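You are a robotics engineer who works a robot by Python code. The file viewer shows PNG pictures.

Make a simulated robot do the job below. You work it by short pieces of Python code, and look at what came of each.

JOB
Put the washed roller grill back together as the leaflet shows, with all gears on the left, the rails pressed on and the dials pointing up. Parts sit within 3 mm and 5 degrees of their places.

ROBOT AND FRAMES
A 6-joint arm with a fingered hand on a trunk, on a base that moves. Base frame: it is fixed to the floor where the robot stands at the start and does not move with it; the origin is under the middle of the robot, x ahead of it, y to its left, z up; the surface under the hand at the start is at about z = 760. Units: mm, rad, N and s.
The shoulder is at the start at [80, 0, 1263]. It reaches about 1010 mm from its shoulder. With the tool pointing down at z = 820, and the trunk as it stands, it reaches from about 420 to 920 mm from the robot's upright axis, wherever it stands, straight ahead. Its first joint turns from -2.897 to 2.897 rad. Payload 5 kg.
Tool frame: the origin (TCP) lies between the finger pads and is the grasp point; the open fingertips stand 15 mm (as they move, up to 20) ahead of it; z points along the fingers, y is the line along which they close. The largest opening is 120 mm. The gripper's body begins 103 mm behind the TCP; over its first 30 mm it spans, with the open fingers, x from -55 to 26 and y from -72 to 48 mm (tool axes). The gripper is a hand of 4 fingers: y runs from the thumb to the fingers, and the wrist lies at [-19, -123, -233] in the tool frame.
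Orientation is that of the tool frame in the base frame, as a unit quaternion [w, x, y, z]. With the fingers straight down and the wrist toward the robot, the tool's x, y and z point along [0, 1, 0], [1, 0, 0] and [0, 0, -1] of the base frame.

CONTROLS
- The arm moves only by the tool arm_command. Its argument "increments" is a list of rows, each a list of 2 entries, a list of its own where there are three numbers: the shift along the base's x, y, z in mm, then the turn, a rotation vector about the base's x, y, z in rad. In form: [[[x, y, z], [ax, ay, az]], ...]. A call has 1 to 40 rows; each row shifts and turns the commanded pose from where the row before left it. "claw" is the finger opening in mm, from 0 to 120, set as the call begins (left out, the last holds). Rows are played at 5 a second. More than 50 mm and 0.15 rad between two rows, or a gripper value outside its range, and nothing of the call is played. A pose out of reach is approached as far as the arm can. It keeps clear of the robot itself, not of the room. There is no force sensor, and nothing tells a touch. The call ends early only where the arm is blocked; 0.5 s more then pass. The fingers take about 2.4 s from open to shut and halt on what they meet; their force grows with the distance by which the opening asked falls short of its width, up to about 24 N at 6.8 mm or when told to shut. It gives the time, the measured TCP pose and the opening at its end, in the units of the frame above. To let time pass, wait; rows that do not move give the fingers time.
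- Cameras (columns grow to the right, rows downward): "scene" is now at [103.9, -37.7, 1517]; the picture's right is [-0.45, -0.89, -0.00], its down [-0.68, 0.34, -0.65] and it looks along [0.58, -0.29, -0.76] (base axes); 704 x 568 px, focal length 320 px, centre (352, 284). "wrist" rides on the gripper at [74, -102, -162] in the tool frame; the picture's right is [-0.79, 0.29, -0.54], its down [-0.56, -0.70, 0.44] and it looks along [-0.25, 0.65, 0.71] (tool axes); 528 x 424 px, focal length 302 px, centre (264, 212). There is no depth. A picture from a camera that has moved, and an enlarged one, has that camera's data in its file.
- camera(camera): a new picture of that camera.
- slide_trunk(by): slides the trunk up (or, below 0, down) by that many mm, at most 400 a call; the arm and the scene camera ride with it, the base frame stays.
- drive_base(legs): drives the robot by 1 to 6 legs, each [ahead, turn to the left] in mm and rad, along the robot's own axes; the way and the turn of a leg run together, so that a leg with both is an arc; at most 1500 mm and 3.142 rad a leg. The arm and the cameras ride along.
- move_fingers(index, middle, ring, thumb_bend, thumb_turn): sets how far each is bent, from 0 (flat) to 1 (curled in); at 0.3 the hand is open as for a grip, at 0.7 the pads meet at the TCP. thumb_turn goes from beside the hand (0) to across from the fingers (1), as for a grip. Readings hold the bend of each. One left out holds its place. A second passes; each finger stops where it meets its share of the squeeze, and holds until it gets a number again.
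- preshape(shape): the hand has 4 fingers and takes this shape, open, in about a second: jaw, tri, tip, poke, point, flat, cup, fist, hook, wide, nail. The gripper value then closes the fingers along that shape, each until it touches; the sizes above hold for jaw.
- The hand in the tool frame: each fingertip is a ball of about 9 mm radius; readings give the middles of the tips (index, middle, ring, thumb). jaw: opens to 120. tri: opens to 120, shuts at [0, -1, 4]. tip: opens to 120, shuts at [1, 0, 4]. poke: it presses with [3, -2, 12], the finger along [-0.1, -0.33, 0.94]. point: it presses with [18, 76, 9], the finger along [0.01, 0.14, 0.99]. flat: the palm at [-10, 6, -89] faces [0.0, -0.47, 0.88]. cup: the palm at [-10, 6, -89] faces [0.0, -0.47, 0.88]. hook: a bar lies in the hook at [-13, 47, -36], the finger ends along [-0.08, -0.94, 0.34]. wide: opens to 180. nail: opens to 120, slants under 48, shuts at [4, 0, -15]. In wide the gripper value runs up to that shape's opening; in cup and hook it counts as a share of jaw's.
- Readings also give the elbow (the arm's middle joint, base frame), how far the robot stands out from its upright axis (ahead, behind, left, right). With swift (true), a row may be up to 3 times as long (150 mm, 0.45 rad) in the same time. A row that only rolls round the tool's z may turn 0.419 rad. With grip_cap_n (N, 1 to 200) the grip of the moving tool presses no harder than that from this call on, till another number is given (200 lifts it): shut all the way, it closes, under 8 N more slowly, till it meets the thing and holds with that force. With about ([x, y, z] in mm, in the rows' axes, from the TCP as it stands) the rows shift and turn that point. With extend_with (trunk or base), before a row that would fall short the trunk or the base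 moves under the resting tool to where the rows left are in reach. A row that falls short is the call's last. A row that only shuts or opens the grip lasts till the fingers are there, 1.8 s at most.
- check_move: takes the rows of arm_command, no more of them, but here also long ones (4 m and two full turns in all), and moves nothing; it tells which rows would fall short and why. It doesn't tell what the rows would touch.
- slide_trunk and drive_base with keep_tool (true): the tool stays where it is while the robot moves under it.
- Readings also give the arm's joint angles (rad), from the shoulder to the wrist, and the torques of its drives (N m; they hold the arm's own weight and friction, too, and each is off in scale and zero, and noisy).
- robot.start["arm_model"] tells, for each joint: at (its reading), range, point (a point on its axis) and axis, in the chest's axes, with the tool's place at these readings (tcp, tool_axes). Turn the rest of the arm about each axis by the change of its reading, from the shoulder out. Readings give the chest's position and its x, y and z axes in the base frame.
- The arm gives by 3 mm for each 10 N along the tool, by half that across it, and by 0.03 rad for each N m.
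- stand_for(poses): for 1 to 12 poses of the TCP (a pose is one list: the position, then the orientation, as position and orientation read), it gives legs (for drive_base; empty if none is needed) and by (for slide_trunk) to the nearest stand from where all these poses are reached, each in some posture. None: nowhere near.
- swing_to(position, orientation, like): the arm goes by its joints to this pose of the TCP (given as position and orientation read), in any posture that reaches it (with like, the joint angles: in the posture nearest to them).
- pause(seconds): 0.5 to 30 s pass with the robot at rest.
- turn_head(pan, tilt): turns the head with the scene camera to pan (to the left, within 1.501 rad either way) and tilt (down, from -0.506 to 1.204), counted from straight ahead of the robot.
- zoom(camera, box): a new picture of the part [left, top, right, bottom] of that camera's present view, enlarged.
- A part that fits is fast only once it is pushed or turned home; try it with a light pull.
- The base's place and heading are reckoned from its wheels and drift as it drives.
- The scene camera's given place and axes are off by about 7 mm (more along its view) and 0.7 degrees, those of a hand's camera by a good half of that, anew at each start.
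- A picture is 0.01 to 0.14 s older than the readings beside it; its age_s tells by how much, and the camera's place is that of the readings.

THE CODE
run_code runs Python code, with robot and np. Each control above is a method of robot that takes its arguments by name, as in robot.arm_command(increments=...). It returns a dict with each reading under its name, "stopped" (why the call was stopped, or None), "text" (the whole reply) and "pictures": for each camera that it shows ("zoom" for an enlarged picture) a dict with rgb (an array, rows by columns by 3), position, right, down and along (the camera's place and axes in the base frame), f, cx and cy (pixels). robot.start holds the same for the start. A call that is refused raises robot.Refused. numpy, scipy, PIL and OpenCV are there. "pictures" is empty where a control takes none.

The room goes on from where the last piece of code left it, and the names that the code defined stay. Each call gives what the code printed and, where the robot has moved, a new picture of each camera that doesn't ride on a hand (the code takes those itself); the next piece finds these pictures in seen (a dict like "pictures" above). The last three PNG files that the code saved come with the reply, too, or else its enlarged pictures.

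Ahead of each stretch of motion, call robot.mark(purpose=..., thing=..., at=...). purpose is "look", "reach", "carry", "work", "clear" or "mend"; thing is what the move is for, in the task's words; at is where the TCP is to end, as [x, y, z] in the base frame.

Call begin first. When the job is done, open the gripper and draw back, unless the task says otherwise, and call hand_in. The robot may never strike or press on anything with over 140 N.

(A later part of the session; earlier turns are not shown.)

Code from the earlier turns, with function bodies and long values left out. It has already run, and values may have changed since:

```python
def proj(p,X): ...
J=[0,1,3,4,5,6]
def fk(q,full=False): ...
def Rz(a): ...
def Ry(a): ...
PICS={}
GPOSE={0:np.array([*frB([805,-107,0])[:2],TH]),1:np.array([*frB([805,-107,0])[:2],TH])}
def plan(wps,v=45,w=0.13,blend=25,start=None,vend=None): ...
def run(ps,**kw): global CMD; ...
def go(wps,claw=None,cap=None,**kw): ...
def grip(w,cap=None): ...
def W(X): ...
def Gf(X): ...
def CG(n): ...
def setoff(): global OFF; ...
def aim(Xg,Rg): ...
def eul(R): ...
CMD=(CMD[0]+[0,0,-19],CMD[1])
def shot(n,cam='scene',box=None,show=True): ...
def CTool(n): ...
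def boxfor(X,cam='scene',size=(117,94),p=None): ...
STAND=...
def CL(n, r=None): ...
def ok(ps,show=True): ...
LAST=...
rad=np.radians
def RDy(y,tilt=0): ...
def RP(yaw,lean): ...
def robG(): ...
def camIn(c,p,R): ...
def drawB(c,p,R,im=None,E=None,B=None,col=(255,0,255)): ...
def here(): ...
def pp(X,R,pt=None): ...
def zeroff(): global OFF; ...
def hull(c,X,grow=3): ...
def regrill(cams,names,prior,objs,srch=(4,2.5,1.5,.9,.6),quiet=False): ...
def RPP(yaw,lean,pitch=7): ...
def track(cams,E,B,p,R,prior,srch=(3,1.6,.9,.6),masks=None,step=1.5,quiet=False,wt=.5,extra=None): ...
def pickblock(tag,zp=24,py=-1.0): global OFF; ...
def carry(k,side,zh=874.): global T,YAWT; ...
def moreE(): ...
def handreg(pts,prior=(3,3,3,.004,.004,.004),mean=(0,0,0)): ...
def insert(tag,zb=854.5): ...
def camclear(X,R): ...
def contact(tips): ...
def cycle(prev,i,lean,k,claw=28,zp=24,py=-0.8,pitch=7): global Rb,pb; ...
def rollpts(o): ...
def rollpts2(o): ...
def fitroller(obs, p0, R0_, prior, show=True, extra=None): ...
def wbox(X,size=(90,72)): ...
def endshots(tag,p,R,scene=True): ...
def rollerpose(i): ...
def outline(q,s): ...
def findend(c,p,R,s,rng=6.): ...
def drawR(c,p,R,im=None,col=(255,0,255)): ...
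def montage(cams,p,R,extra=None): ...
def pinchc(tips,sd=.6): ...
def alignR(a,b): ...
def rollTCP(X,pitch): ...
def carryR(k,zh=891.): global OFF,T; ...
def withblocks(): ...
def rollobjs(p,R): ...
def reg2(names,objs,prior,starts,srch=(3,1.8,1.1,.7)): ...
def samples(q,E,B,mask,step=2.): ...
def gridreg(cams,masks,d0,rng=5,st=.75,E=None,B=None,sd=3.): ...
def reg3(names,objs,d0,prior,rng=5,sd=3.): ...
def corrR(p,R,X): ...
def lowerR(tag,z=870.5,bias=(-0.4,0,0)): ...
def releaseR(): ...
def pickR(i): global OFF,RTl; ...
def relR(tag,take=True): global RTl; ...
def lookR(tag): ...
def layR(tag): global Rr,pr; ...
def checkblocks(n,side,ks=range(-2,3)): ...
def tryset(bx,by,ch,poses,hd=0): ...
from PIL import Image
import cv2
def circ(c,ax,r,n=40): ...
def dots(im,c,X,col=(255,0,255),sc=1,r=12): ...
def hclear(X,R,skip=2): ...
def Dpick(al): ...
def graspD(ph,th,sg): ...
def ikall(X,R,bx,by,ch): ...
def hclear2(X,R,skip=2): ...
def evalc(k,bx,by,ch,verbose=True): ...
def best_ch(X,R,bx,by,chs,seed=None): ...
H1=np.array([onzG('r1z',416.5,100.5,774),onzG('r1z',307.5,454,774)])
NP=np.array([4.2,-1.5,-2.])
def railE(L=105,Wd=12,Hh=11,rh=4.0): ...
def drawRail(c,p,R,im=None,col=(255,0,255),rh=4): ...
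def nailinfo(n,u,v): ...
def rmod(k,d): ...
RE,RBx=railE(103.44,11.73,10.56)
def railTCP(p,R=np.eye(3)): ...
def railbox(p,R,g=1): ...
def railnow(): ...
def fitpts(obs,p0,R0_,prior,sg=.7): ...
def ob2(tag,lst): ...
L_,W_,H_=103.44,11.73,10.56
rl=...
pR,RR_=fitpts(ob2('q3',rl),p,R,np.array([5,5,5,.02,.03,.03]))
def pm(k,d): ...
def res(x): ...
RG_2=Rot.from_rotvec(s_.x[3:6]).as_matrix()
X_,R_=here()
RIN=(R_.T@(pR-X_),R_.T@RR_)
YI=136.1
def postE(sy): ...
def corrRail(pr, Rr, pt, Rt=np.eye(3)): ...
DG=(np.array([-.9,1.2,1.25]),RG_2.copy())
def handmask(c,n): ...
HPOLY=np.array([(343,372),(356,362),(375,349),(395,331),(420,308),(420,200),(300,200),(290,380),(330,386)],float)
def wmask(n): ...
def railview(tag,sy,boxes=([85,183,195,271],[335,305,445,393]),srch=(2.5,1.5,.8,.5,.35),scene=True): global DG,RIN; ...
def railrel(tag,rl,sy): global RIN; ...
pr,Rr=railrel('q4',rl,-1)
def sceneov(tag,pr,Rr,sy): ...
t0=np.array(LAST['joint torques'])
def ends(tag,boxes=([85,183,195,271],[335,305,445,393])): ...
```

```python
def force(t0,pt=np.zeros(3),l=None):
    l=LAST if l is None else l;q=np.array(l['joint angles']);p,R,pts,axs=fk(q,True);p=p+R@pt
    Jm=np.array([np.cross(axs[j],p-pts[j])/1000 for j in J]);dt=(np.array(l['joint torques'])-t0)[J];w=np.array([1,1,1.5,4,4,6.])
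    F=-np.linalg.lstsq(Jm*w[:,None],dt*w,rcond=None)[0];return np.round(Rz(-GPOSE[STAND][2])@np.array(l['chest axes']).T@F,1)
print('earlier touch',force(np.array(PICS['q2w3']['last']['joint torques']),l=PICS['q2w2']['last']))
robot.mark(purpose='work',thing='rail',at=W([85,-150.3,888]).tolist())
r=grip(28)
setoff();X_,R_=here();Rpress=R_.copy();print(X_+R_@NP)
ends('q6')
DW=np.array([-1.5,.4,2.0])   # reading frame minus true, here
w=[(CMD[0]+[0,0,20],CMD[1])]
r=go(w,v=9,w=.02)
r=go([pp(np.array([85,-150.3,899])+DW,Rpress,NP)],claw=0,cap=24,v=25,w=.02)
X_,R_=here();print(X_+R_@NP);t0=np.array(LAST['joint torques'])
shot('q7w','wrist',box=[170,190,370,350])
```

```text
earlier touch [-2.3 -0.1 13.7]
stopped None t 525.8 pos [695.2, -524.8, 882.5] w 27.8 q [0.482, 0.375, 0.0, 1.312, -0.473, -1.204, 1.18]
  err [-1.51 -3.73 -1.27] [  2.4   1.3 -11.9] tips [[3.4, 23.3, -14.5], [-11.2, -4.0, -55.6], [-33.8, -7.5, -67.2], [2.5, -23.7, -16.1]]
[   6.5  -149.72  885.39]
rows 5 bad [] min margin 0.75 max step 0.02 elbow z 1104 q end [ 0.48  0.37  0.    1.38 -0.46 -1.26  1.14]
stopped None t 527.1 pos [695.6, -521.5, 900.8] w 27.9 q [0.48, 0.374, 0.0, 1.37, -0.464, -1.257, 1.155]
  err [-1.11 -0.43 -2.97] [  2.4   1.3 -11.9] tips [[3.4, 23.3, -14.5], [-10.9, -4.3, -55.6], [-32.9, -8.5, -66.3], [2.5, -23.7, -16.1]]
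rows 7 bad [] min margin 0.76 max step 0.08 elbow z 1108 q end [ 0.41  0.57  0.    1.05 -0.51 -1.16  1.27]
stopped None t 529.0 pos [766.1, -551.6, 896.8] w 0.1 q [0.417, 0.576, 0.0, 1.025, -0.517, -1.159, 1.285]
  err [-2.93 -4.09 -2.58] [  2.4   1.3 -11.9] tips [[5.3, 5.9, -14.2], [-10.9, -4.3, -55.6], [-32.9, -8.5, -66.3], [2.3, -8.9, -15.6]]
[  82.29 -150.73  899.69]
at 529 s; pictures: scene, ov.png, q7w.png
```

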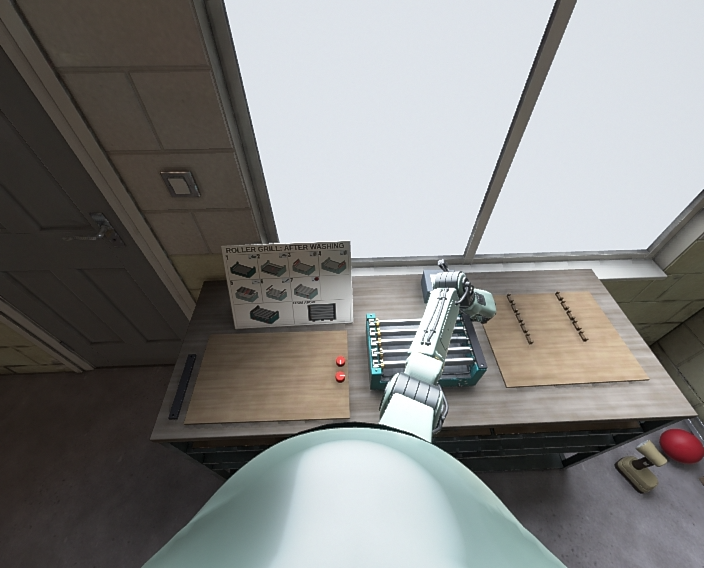

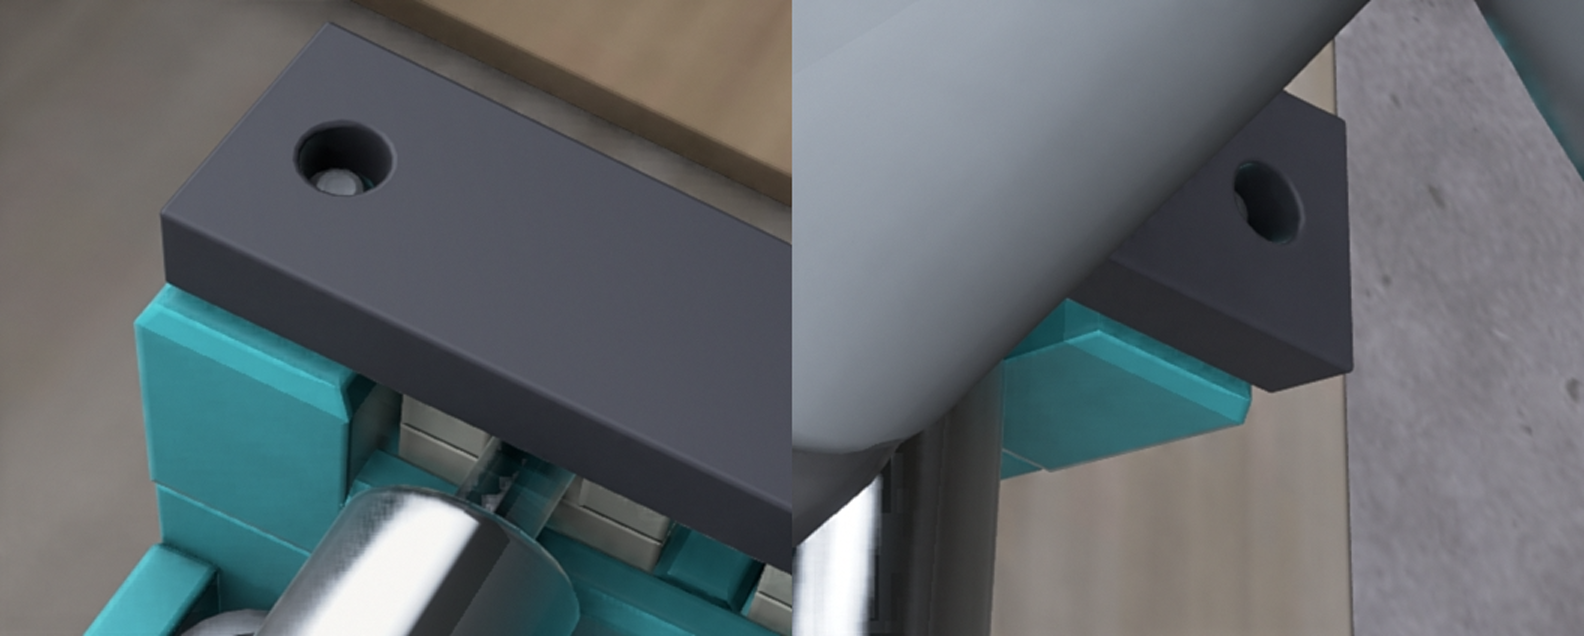

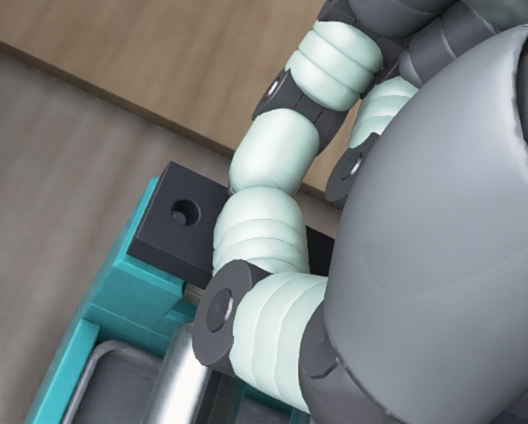

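```python
rl6=[((L_,-W_,H_),329,22),((L_,W_,H_),160.5,212),((L_,W_,0),165.5,281),((94.77,0,H_),345,158.5),((-L_,-W_,H_),1345.5,120.5),((-L_,W_,H_),1353,371),((-L_,W_,0),1272,392),((-94.77,0,H_),1269.5,202)]
def postfit(tag,sy,mask_rail=None):
    global DG
    ns=[tag+'a',tag+'b'];cams=[CL(n) for n in ns];ms=[wmask(n) for n in ns];c0=np.array([0,sy*150.33,879.3]);E,B=postE(sy)
    ms2=[m|hull(c,railbox(*mask_rail,.4)) for m,c in zip(ms,cams)]
    pG,RGg=track(cams,E-c0,[(lo-c0,hi-c0) for lo,hi in B],c0+DG[0],DG[1],np.array([2,2,2,.004,.004,.004]),srch=(1.2,.8,.5,.35),masks=ms2,step=1.2);DG=(pG-c0,RGg);return pG,RGg
def railgap(tag,rl,sy,R0r=np.eye(3)):
    c0=np.array([0,sy*150.33,879.3]);pR,RR_=fitpts(ob2(tag,rl),c0+DG[0]+[0,0,1],R0r,np.array([5,5,5,.02,.05,.03]));pG,RGg=postfit(tag,sy,(pR,RR_))
    pr=RGg.T@(pR-pG);Rr=RGg.T@RR_;print('holes-pins',[np.round(pr+Rr@[s*94.77,0,0]-R0r@[s*94.77,0,0],2) for s in(1,-1)],np.round(eul(Rr),2))
railgap('q6',rl6,-1)
r=go([(CMD[0]+[0,0,-14],CMD[1])],v=4,w=.02)
X_,R_=here();print(X_+R_@NP,force(t0,NP));shot('q8w','wrist',box=[170,190,370,350])
```

```text
res [[-0.3, -0.5], [0.0, -0.1], [0.5, 0.5], [-0.1, 0.1], [0.1, -0.2], [0.7, -0.3], [-0.6, 0.5], [-0.4, 0.0]]
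   sd [0.16 0.1  0.15 0.26 0.21 0.12]
  track [  -0.4 -149.6  882.2] [-0.2 -0.6  0.4] n [68, 53] med [0.09, 0.07] sd [0.2 0.1 0.3 0.2 0.2 0.1]
holes-pins [array([ 0.05, -1.09, -0.43]), array([0.07, 0.57, 2.11])] [ 0.45  0.77 -0.5 ]
rows 6 bad [] min margin 0.85 max step 0.02 elbow z 1147 q end [ 0.41  0.57  0.    1.   -0.52 -1.13  1.29]
stopped None t 530.7 pos [766.0, -550.5, 884.6] w 0.1 q [0.415, 0.578, 0.0, 0.986, -0.527, -1.126, 1.307]
  err [-3.03 -2.99 -0.78] [  0.4   1.6 -12.1] tips [[5.5, 4.0, -15.7], [-10.3, -3.1, -69.3], [-33.5, -5.8, -77.2], [1.8, -8.1, -16.9]]
[  81.82 -149.72  887.49] [-0.9  1.7  3.3]
at 531 s; pictures: scene, q8w.png
```

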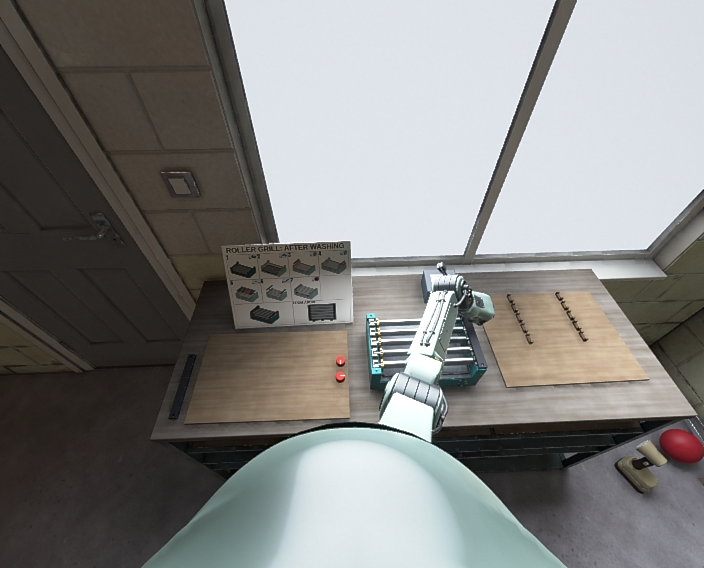

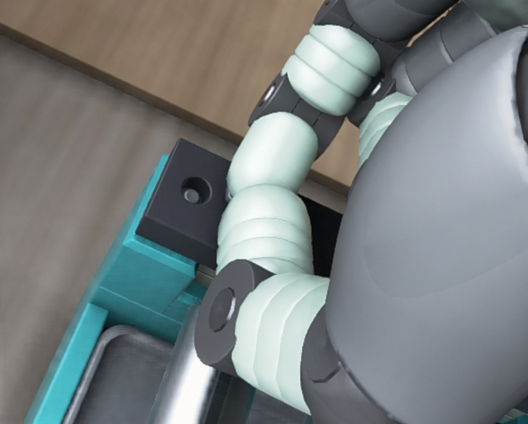

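```python
r=go([(CMD[0]+[0,0,-11],CMD[1])],v=4,w=.02)
X_,R_=here();print(X_+R_@NP,force(t0,NP));shot('q9w','wrist',box=[170,190,370,350])
```

```text
rows 5 bad [] min margin 0.89 max step 0.01 elbow z 1149 q end [ 0.41  0.58  0.    0.95 -0.53 -1.09  1.32]
stopped None t 534.4 pos [766.5, -550.0, 884.6] w 0.1 q [0.415, 0.581, 0.0, 0.969, -0.532, -1.108, 1.318]
  err [-2.53 -2.49 10.22] [ -6.7  -3.5 -11.1] tips [[7.2, 3.7, -15.9], [-10.9, -2.4, -69.0], [-32.4, -5.4, -77.8], [1.9, -8.8, -16.7]]
[  82.1  -149.06  887.51] [-2.7  4.  19. ]
at 534 s; pictures: scene, q9w.png
```

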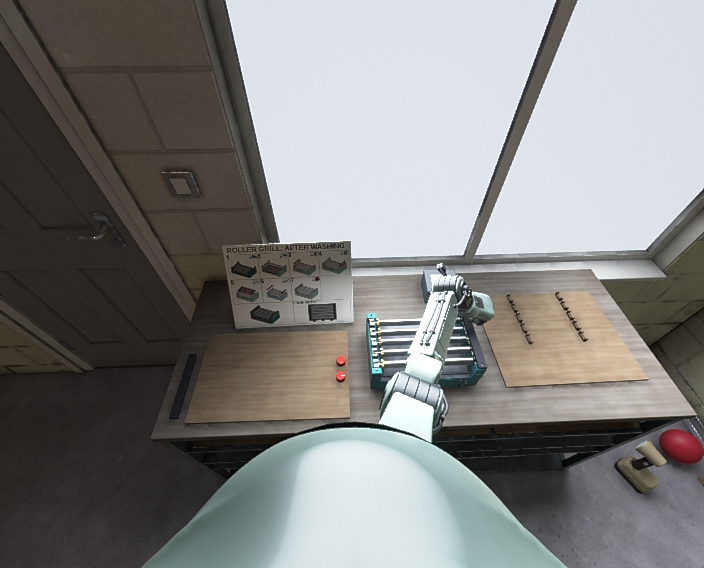

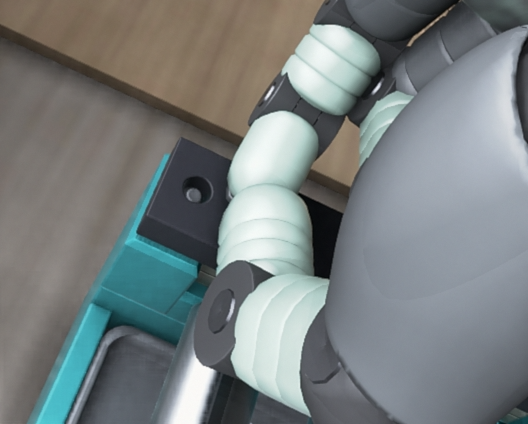

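```python
p=shot('q9z','wrist',box=[200,235,288,306],show=False)
Image.fromarray(cv2.resize(p['rgb'],None,fx=2.5,fy=2.5,interpolation=cv2.INTER_CUBIC)).save('ov.png')
shot('q9s',box=boxfor([-60,-150,885]))
```

```text
at 534 s; pictures: ov.png, q9s.png
```

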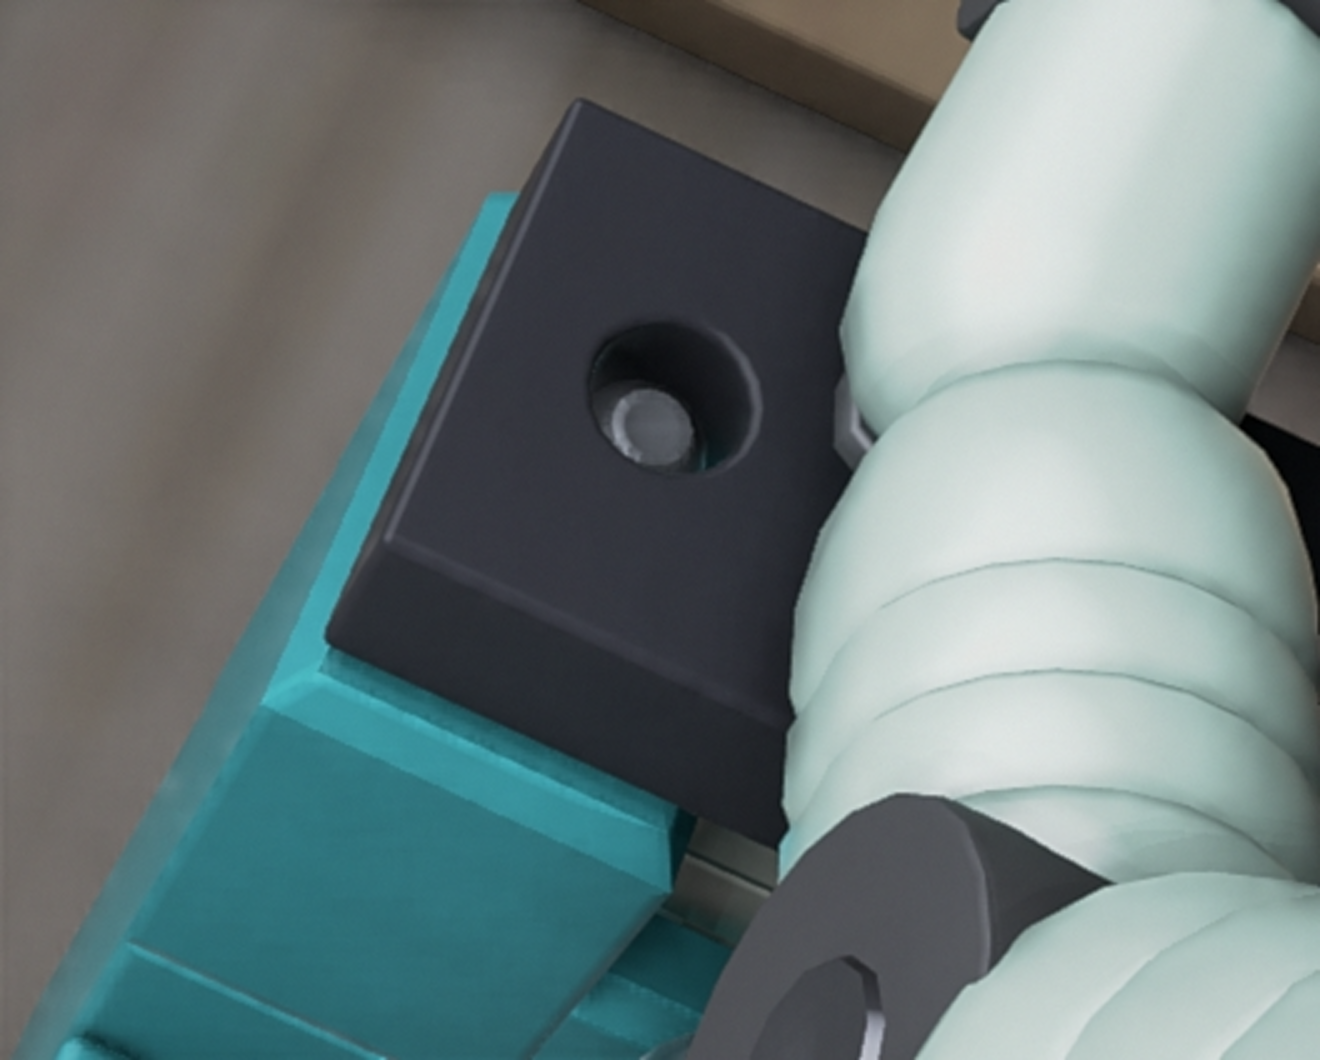

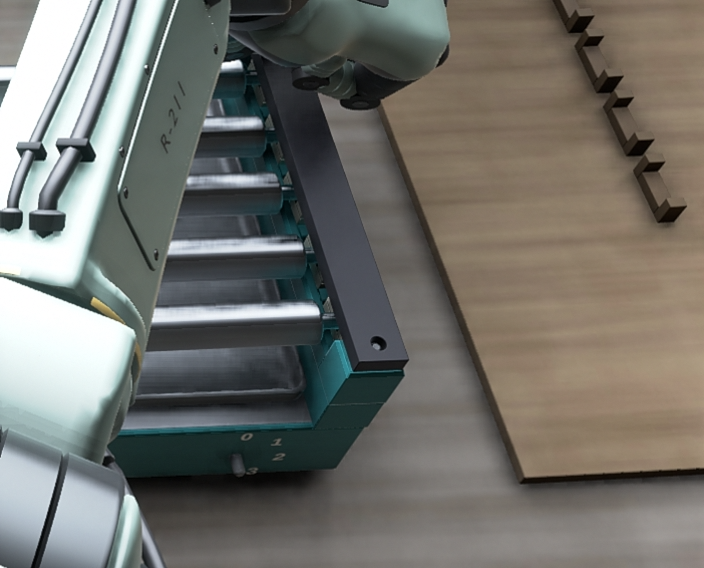

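```python
r=go([(CMD[0]+[0,0,-8],CMD[1])],v=4,w=.02)
X_,R_=here();print(X_+R_@NP,force(t0,NP))
p=shot('q10z','wrist',box=[200,235,288,306],show=False)
Image.fromarray(cv2.resize(p['rgb'],None,fx=2.5,fy=2.5,interpolation=cv2.INTER_CUBIC)).save('ov.png')
```

```text
rows 4 bad [] min margin 0.86 max step 0.04 elbow z 1153 q end [ 0.41  0.59  0.    0.9  -0.54 -1.06  1.34]
stopped None t 535.3 pos [766.5, -550.2, 884.1] w 0.1 q [0.417, 0.586, 0.0, 0.955, -0.532, -1.098, 1.323]
  err [-2.53 -2.69 17.72] [ -7.7  -9.3 -11. ] tips [[7.2, 3.7, -15.9], [-10.9, -2.4, -69.0], [-32.4, -5.4, -77.8], [1.8, -8.0, -18.7]]
[  82.15 -149.25  887.03] [-6.9  6.9 31. ]
at 535 s; pictures: scene, ov.png
```

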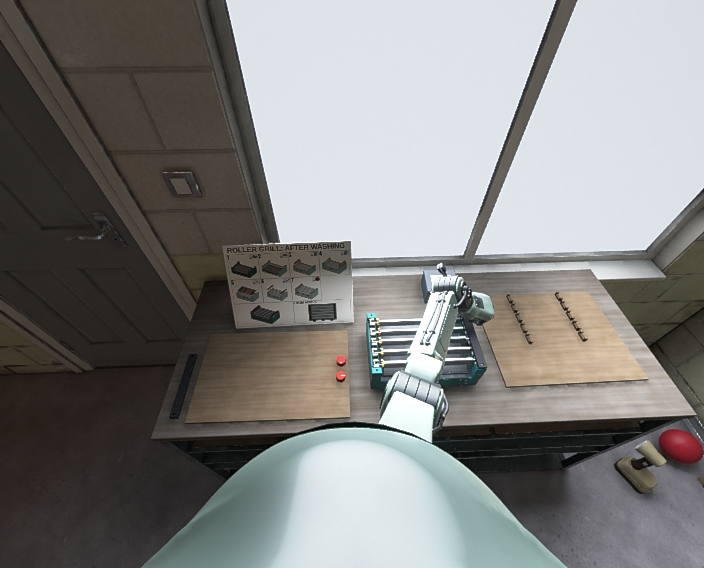

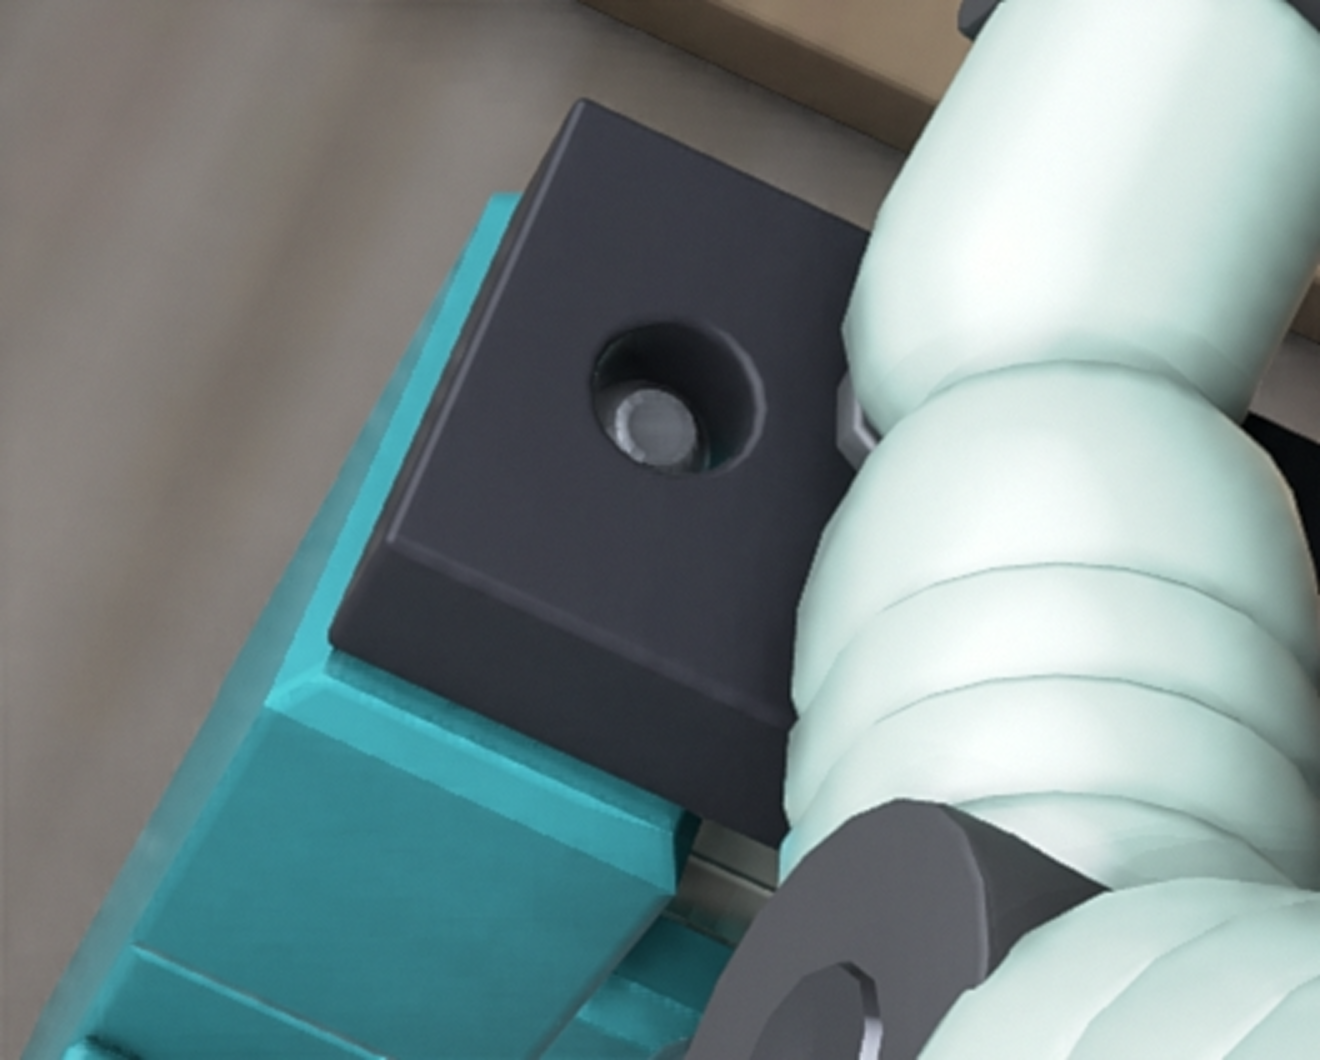

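```python
zc=Gf(CMD[0]+CMD[1]@NP)[2];print(zc)
robot.mark(purpose='work',thing='rail',at=W([-85,-150.3,885]).tolist())
up=(CMD[0]+[0,0,35],CMD[1]);A=Rz(GPOSE[STAND][2])
f0=(up[0]+A@[-169.5,0,0],CMD[1]);f1=(f0[0]+[0,0,-8],CMD[1])
r=go([up,f0,f1],v=28,w=.02,blend=5)
X_,R_=here();print(X_+R_@NP);t0=np.array(LAST['joint torques'])
p=shot('q11w','wrist',box=[170,190,370,350]);shot('q11s',box=boxfor([-60,-150,885]))
```

```text
869.2696930631399
rows 12 bad [] min margin 0.73 max step 0.12 elbow z 1077 q end [ 0.58  0.18  0.    1.62 -0.4  -1.26  1.02]
stopped None t 538.0 pos [608.1, -493.7, 892.2] w 0.1 q [0.586, 0.176, 0.0, 1.625, -0.405, -1.265, 1.03]
  err [-1.59 -4.01 -1.18] [  0.1  -0.4 -12.1] tips [[6.6, 3.3, -14.9], [-10.9, -2.4, -69.0], [-32.8, -6.5, -77.1], [1.3, -7.4, -17.5]]
[ -85.99 -150.19  895.1 ]
at 539 s; pictures: scene, q11w.png, q11s.png
```

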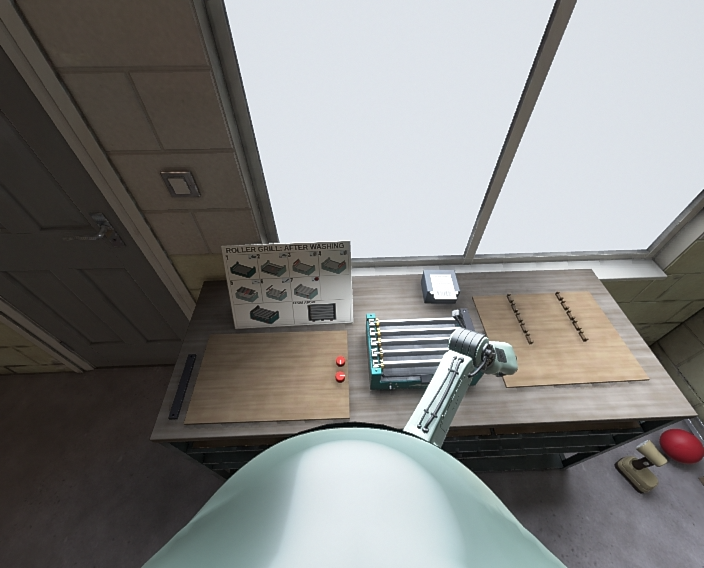

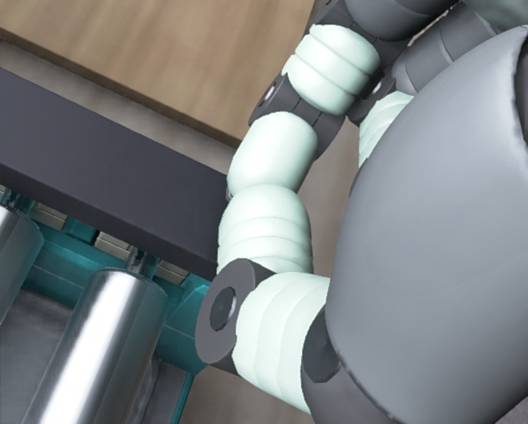

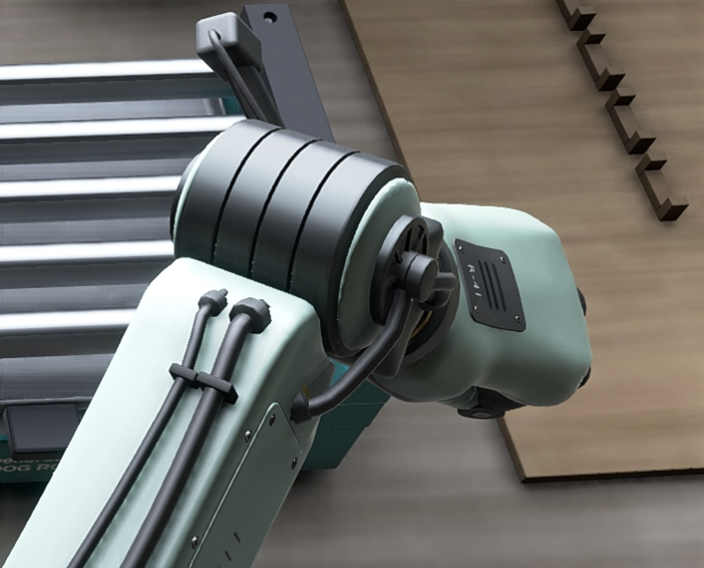

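```python
r=go([(CMD[0]+[0,0,-25],CMD[1])],v=4.5,w=.02)
X_,R_=here();print(X_+R_@NP,force(t0,NP))
```

```text
rows 8 bad [] min margin 0.75 max step 0.01 elbow z 1075 q end [ 0.58  0.17  0.    1.56 -0.41 -1.2   1.05]
stopped None t 543.0 pos [608.2, -492.9, 883.1] w 0.1 q [0.588, 0.176, 0.0, 1.59, -0.407, -1.222, 1.045]
  err [-1.49 -3.21 14.72] [-9.6 -7.  -9.3] tips [[6.0, 3.1, -16.7], [-10.9, -2.4, -69.0], [-33.3, -4.7, -78.2], [2.6, -8.4, -17.8]]
[ -86.2  -149.37  886.02] [-3.3  5.6 29.7]
at 543 s; pictures: scene
```

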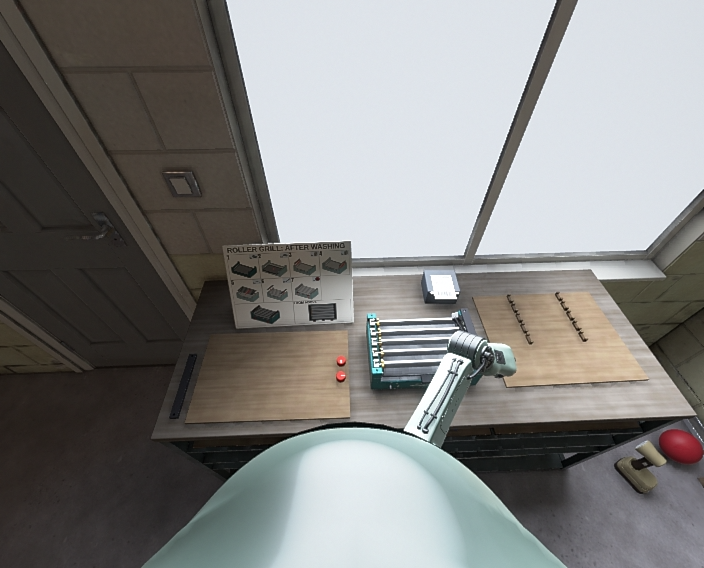

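```python
robot.mark(purpose='work',thing='rail',at=W([0,-150.3,882]).tolist())
up=(CMD[0]+[0,0,35],CMD[1])
r=go([up],v=14,w=.02)
r=go([pp([4,-149.7,900],Rpress,NP),pp([4,-149.7,895],Rpress,NP)],claw=29,v=22,w=.02,blend=4)
X_,R_=here();print(X_+R_@NP,LAST['width'])
d=np.array([4,-149.7,883.3])-(X_+R_@NP);assert LAST['width']>27 and abs(d[:2]).max()<4
r=go([(CMD[0]+A@[d[0],d[1],-2],CMD[1]),(CMD[0]+A@d,CMD[1])],v=4,w=.02,blend=1)
X_,R_=here();print(X_+R_@NP);t0=np.array(LAST['joint torques']);ends('q12')
```

```text
rows 5 bad [] min margin 0.73 max step 0.03 elbow z 1077 q end [ 0.59  0.19  0.    1.64 -0.4  -1.28  1.01]
stopped None t 544.5 pos [607.4, -490.9, 900.8] w 0.1 q [0.585, 0.178, 0.0, 1.651, -0.401, -1.29, 1.019]
  err [-2.29 -1.21 -2.58] [  0.1  -0.4 -12.1] tips [[5.3, 4.0, -15.8], [-10.9, -2.4, -69.0], [-33.3, -4.7, -78.2], [1.4, -7.8, -16.8]]
rows 8 bad [] min margin 0.72 max step 0.06 elbow z 1078 q end [ 0.48  0.36  0.    1.36 -0.46 -1.23  1.15]
stopped None t 546.6 pos [692.6, -522.2, 893.0] w 28.7 q [0.483, 0.368, 0.0, 1.351, -0.466, -1.232, 1.161]
  err [-1.76 -2.   -0.38] [  4.3   0.9 -11.7] tips [[3.9, 24.2, -15.3], [-11.5, -4.7, -56.8], [-32.8, -8.7, -65.3], [2.5, -23.3, -15.8]]
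[   3.17 -148.17  895.89] 28.7
rows 6 bad [] min margin 0.78 max step 0.01 elbow z 1104 q end [ 0.48  0.37  0.    1.32 -0.47 -1.2   1.17]
stopped None t 548.1 pos [693.0, -525.0, 880.2] w 28.7 q [0.485, 0.374, 0.0, 1.306, -0.471, -1.196, 1.18]
  err [-1.62 -3.08 -0.58] [  0.   -0.6 -12.4] tips [[3.9, 24.2, -15.3], [-11.5, -4.7, -56.8], [-32.8, -8.7, -65.3], [2.5, -23.3, -15.8]]
[   4.5  -150.65  883.1 ]
at 548 s; pictures: scene, ov.png
```

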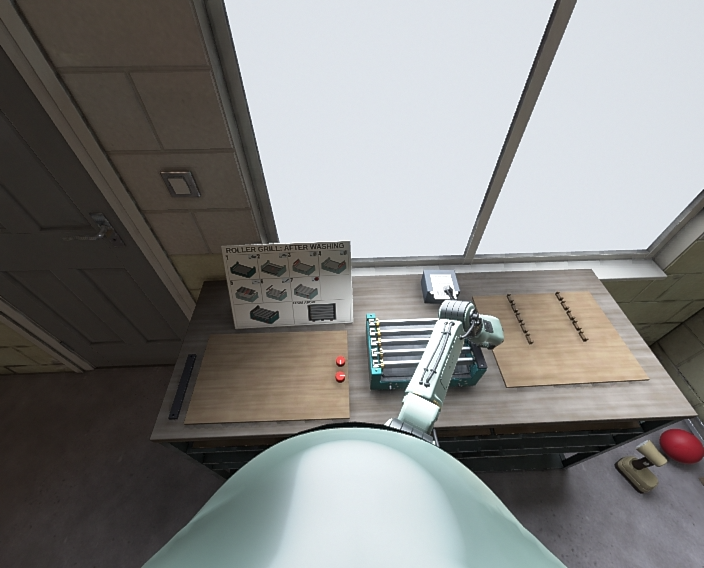

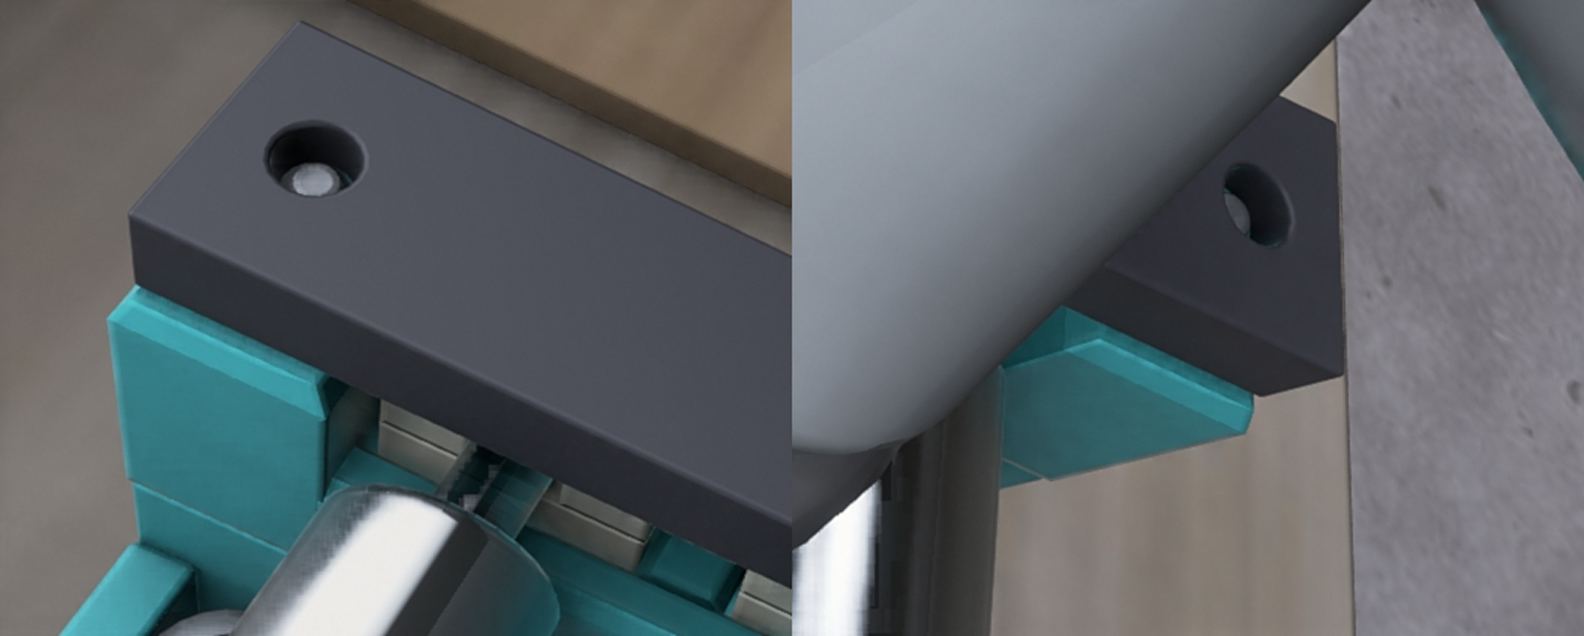

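```python
r=grip(0,10);X1,R1_=here();t0=np.array(LAST['joint torques'])
r=go([(CMD[0]+[0,0,5.5],CMD[1])],v=3,w=.02)
X_,R_=here();print(X_-X1,force(t0,NP));ends('q13')
```

```text
stopped None t 549.6 pos [691.9, -525.1, 879.7] w 16.6 q [0.485, 0.374, 0.0, 1.307, -0.471, -1.197, 1.178]
  err [-2.72 -3.18 -1.08] [  0.   -0.6 -12.4] tips [[4.9, 15.8, -13.9], [-11.2, -4.5, -62.7], [-33.9, -8.6, -71.2], [2.2, -21.2, -15.9]]
rows 4 bad [] min margin 0.80 max step 0.01 elbow z 1104 q end [ 0.48  0.37  0.    1.33 -0.46 -1.21  1.16]
stopped None t 550.7 pos [693.0, -523.9, 881.9] w 14.5 q [0.483, 0.372, 0.0, 1.321, -0.469, -1.208, 1.175]
  err [-1.62 -1.98 -4.38] [  4.5   0.7 -14. ] tips [[4.6, 16.3, -13.1], [-11.3, -2.8, -70.1], [-33.0, -5.2, -77.8], [2.2, -21.2, -15.9]]
[0.62 1.5  2.2 ] [ 2.2 -5.2 -8.4]
at 551 s; pictures: scene, ov.png
```

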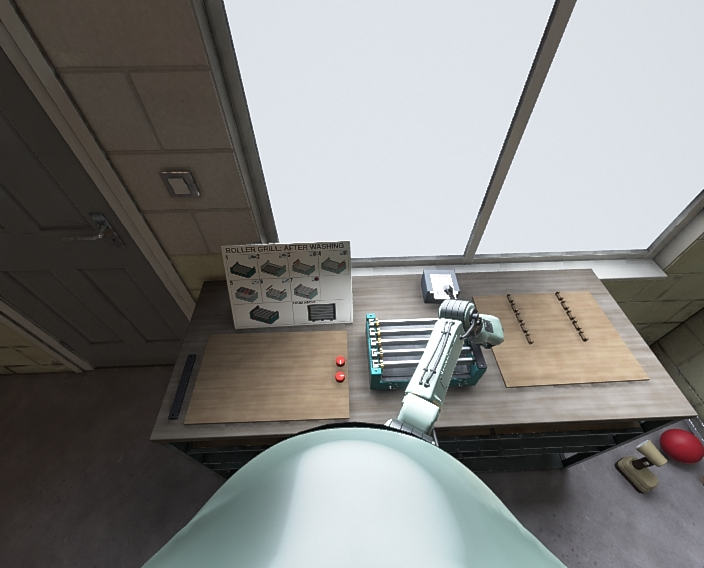

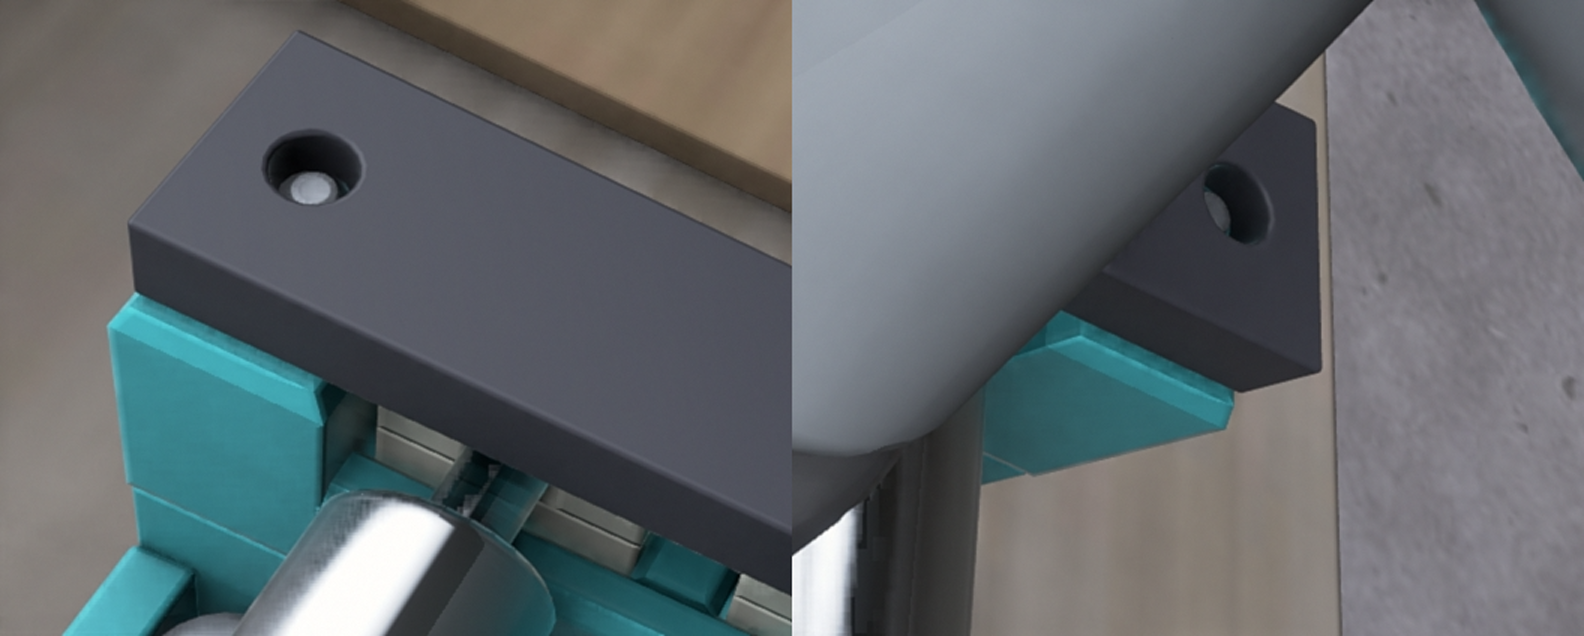

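```python
ct=CTool('q3f');im=PICS['q3f']['rgb'].copy();im=cv2.resize(im,None,fx=2,fy=2,interpolation=cv2.INTER_CUBIC)
for lean,col in((0,(255,0,0)),(10,(0,255,0)),(20,(0,128,255))):
    Rg=RP(90,lean)
    for off in(0,9,18):
        X=np.array([-off,0,0])-Rg@NP
        P=[(np.array([s*94.8,0,9.])-X)@Rg for s in(1,-1)];C=(np.array([103.4,-11.7,-1.])-X)@Rg;Cp=(np.array([104,-14.2,-15.])-X)@Rg
        print(lean,off,np.round(proj(ct,np.array(P+[C,Cp]))).tolist());dots(im,ct,P+[C,Cp],col,sc=2,r=40)
Image.fromarray(im).save('ov.png')
x,y,h=robG()
for ch in(1470,1520,1555):
  for lean in(0,5,10,15,20):
    tryset(round(x),round(y),ch,[('r1',[-70,745,763],RP(90,lean)),('LW',[-9,150,900],RP(90,lean)),('LWp',[-9,150,900],RPP(90,lean,0)),('LWf',[-85,150,900],RP(90,lean))],hd=h)
```

```text
0 0 [[372.0, 336.0], [129.0, 180.0], [369.0, 360.0], [354.0, 365.0]]
0 9 [[381.0, 342.0], [144.0, 190.0], [378.0, 365.0], [363.0, 371.0]]
0 18 [[390.0, 348.0], [158.0, 199.0], [386.0, 370.0], [371.0, 376.0]]
10 0 [[355.0, 340.0], [142.0, 167.0], [349.0, 361.0], [333.0, 365.0]]
10 9 [[362.0, 345.0], [156.0, 179.0], [355.0, 366.0], [340.0, 370.0]]
10 18 [[368.0, 351.0], [170.0, 190.0], [362.0, 371.0], [347.0, 375.0]]
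20 0 [[337.0, 341.0], [161.0, 156.0], [328.0, 360.0], [312.0, 363.0]]
20 9 [[342.0, 346.0], [174.0, 170.0], [333.0, 365.0], [317.0, 368.0]]
20 18 [[346.0, 352.0], [186.0, 183.0], [338.0, 370.0], [323.0, 372.0]]
-604 240 1470 r1 -- | LW 0.12 | LWp 0.12 | LWf 0.00
-604 240 1470 r1 -- | LW 0.15 | LWp 0.15 | LWf 0.04
-604 240 1470 r1 0.32 | LW 0.19 | LWp 0.19 | LWf 0.08
-604 240 1470 r1 0.53 | LW 0.23 | LWp 0.23 | LWf 0.13
-604 240 1470 r1 0.63 | LW 0.28 | LWp 0.28 | LWf 0.18
-604 240 1520 r1 -- | LW 0.25 | LWp 0.25 | LWf 0.12
-604 240 1520 r1 -- | LW 0.27 | LWp 0.27 | LWf 0.15
-604 240 1520 r1 -- | LW 0.30 | LWp 0.30 | LWf 0.20
-604 240 1520 r1 -- | LW 0.34 | LWp 0.34 | LWf 0.24
-604 240 1520 r1 -- | LW 0.39 | LWp 0.39 | LWf 0.29
-604 240 1555 r1 -- | LW 0.35 | LWp 0.35 | LWf 0.21
-604 240 1555 r1 -- | LW 0.37 | LWp 0.37 | LWf 0.24
-604 240 1555 r1 -- | LW 0.39 | LWp 0.39 | LWf 0.28
-604 240 1555 r1 -- | LW 0.43 | LWp 0.43 | LWf 0.32
-604 240 1555 r1 -- | LW 0.47 | LWp 0.47 | LWf 0.37
at 551 s; pictures: ov.png
```

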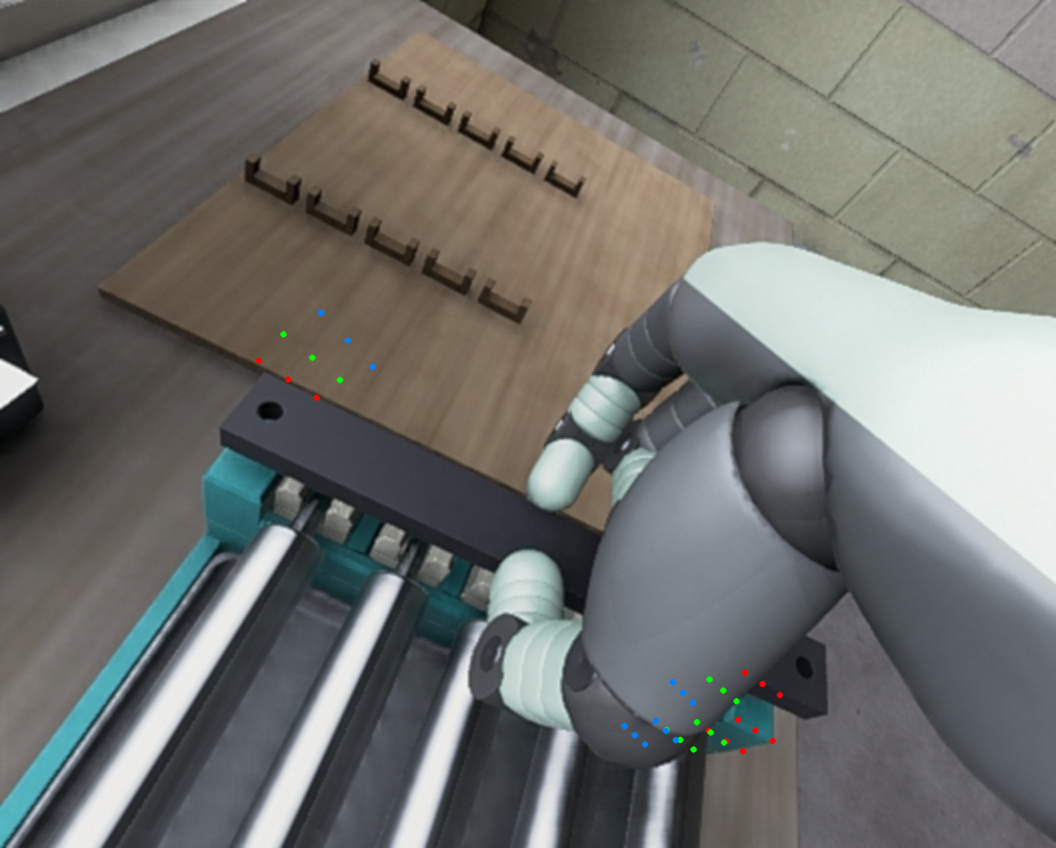

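```python
robot.mark(purpose='clear',thing='rail',at=(CMD[0]+[0,0,30]).tolist())
r=grip(29)
zeroff()
c1=H1.mean(0);a1=np.degrees(np.arctan2(*(H1[0]-H1[1])[1::-1]));Rg1=RP(a1+90,25);print(c1,a1)
tg=pp([c1[0]-10-2,c1[1]+1,763+32],Rg1,NP)
robot.mark(purpose='reach',thing='rail',at=tg[0].tolist())
w=[(CMD[0]+[0,0,50],CMD[1]),aim([-20,230,945],RDy(0,14)),pp([c1[0]-12,c1[1]-40,860],Rg1,NP),tg]
ps=plan(w,v=48,w=0.14,blend=30);assert ok(ps)
print([round(hclear(Gf(p),Rz(-GPOSE[STAND][2])@R)) for p,R in ps])
r=run(ps,claw=34.)
X_,R_=here();print(X_+R_@NP)
shot('p1w','wrist');shot('p1s',box=boxfor([-63,745,774]));shot('p1d',box=boxfor([-35,255,780]),show=False);shot('p1r',box=boxfor([0,-150,885]))
```

```text
stopped None t 552.2 pos [693.5, -523.3, 884.0] w 29.5 q [0.483, 0.37, 0.0, 1.326, -0.469, -1.211, 1.173]
  err [-1.12 -1.38 -2.28] [  2.   -0.9 -12.2] tips [[4.3, 23.7, -13.7], [-11.1, -3.7, -56.2], [-32.7, -7.9, -66.7], [2.6, -24.8, -17.1]]
[-63.55 745.09 774.  ] 0.3061432539264588
rows 29 bad [] min margin 0.54 max step 0.15 elbow z 1061 q end [-0.85  0.45  0.    0.92  0.3  -0.65 -1.09]
every row is in reach
[24, 55, 57, 66, 82, 81, 80, 68, 55, 53, 53, 62, 79, 94, 108, 111, 115, 121, 127, 127, 121, 115, 109, 104, 90, 65, 48, 39, 35]
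stopped None t 558.5 pos [928.6, 342.8, 792.1] w 34.0 q [-0.855, 0.438, 0.0, 0.93, 0.284, -0.642, -1.07]
  err [-3.56 -2.15 -2.16] [  0.7  -0.  -13.3] tips [[2.6, 26.0, -14.7], [-11.1, -3.7, -56.2], [-32.7, -7.9, -66.7], [3.5, -27.1, -16.4]]
[-78.36 742.53 792.14]
at 559 s; pictures: scene, p1w.png, p1s.png, p1r.png
```

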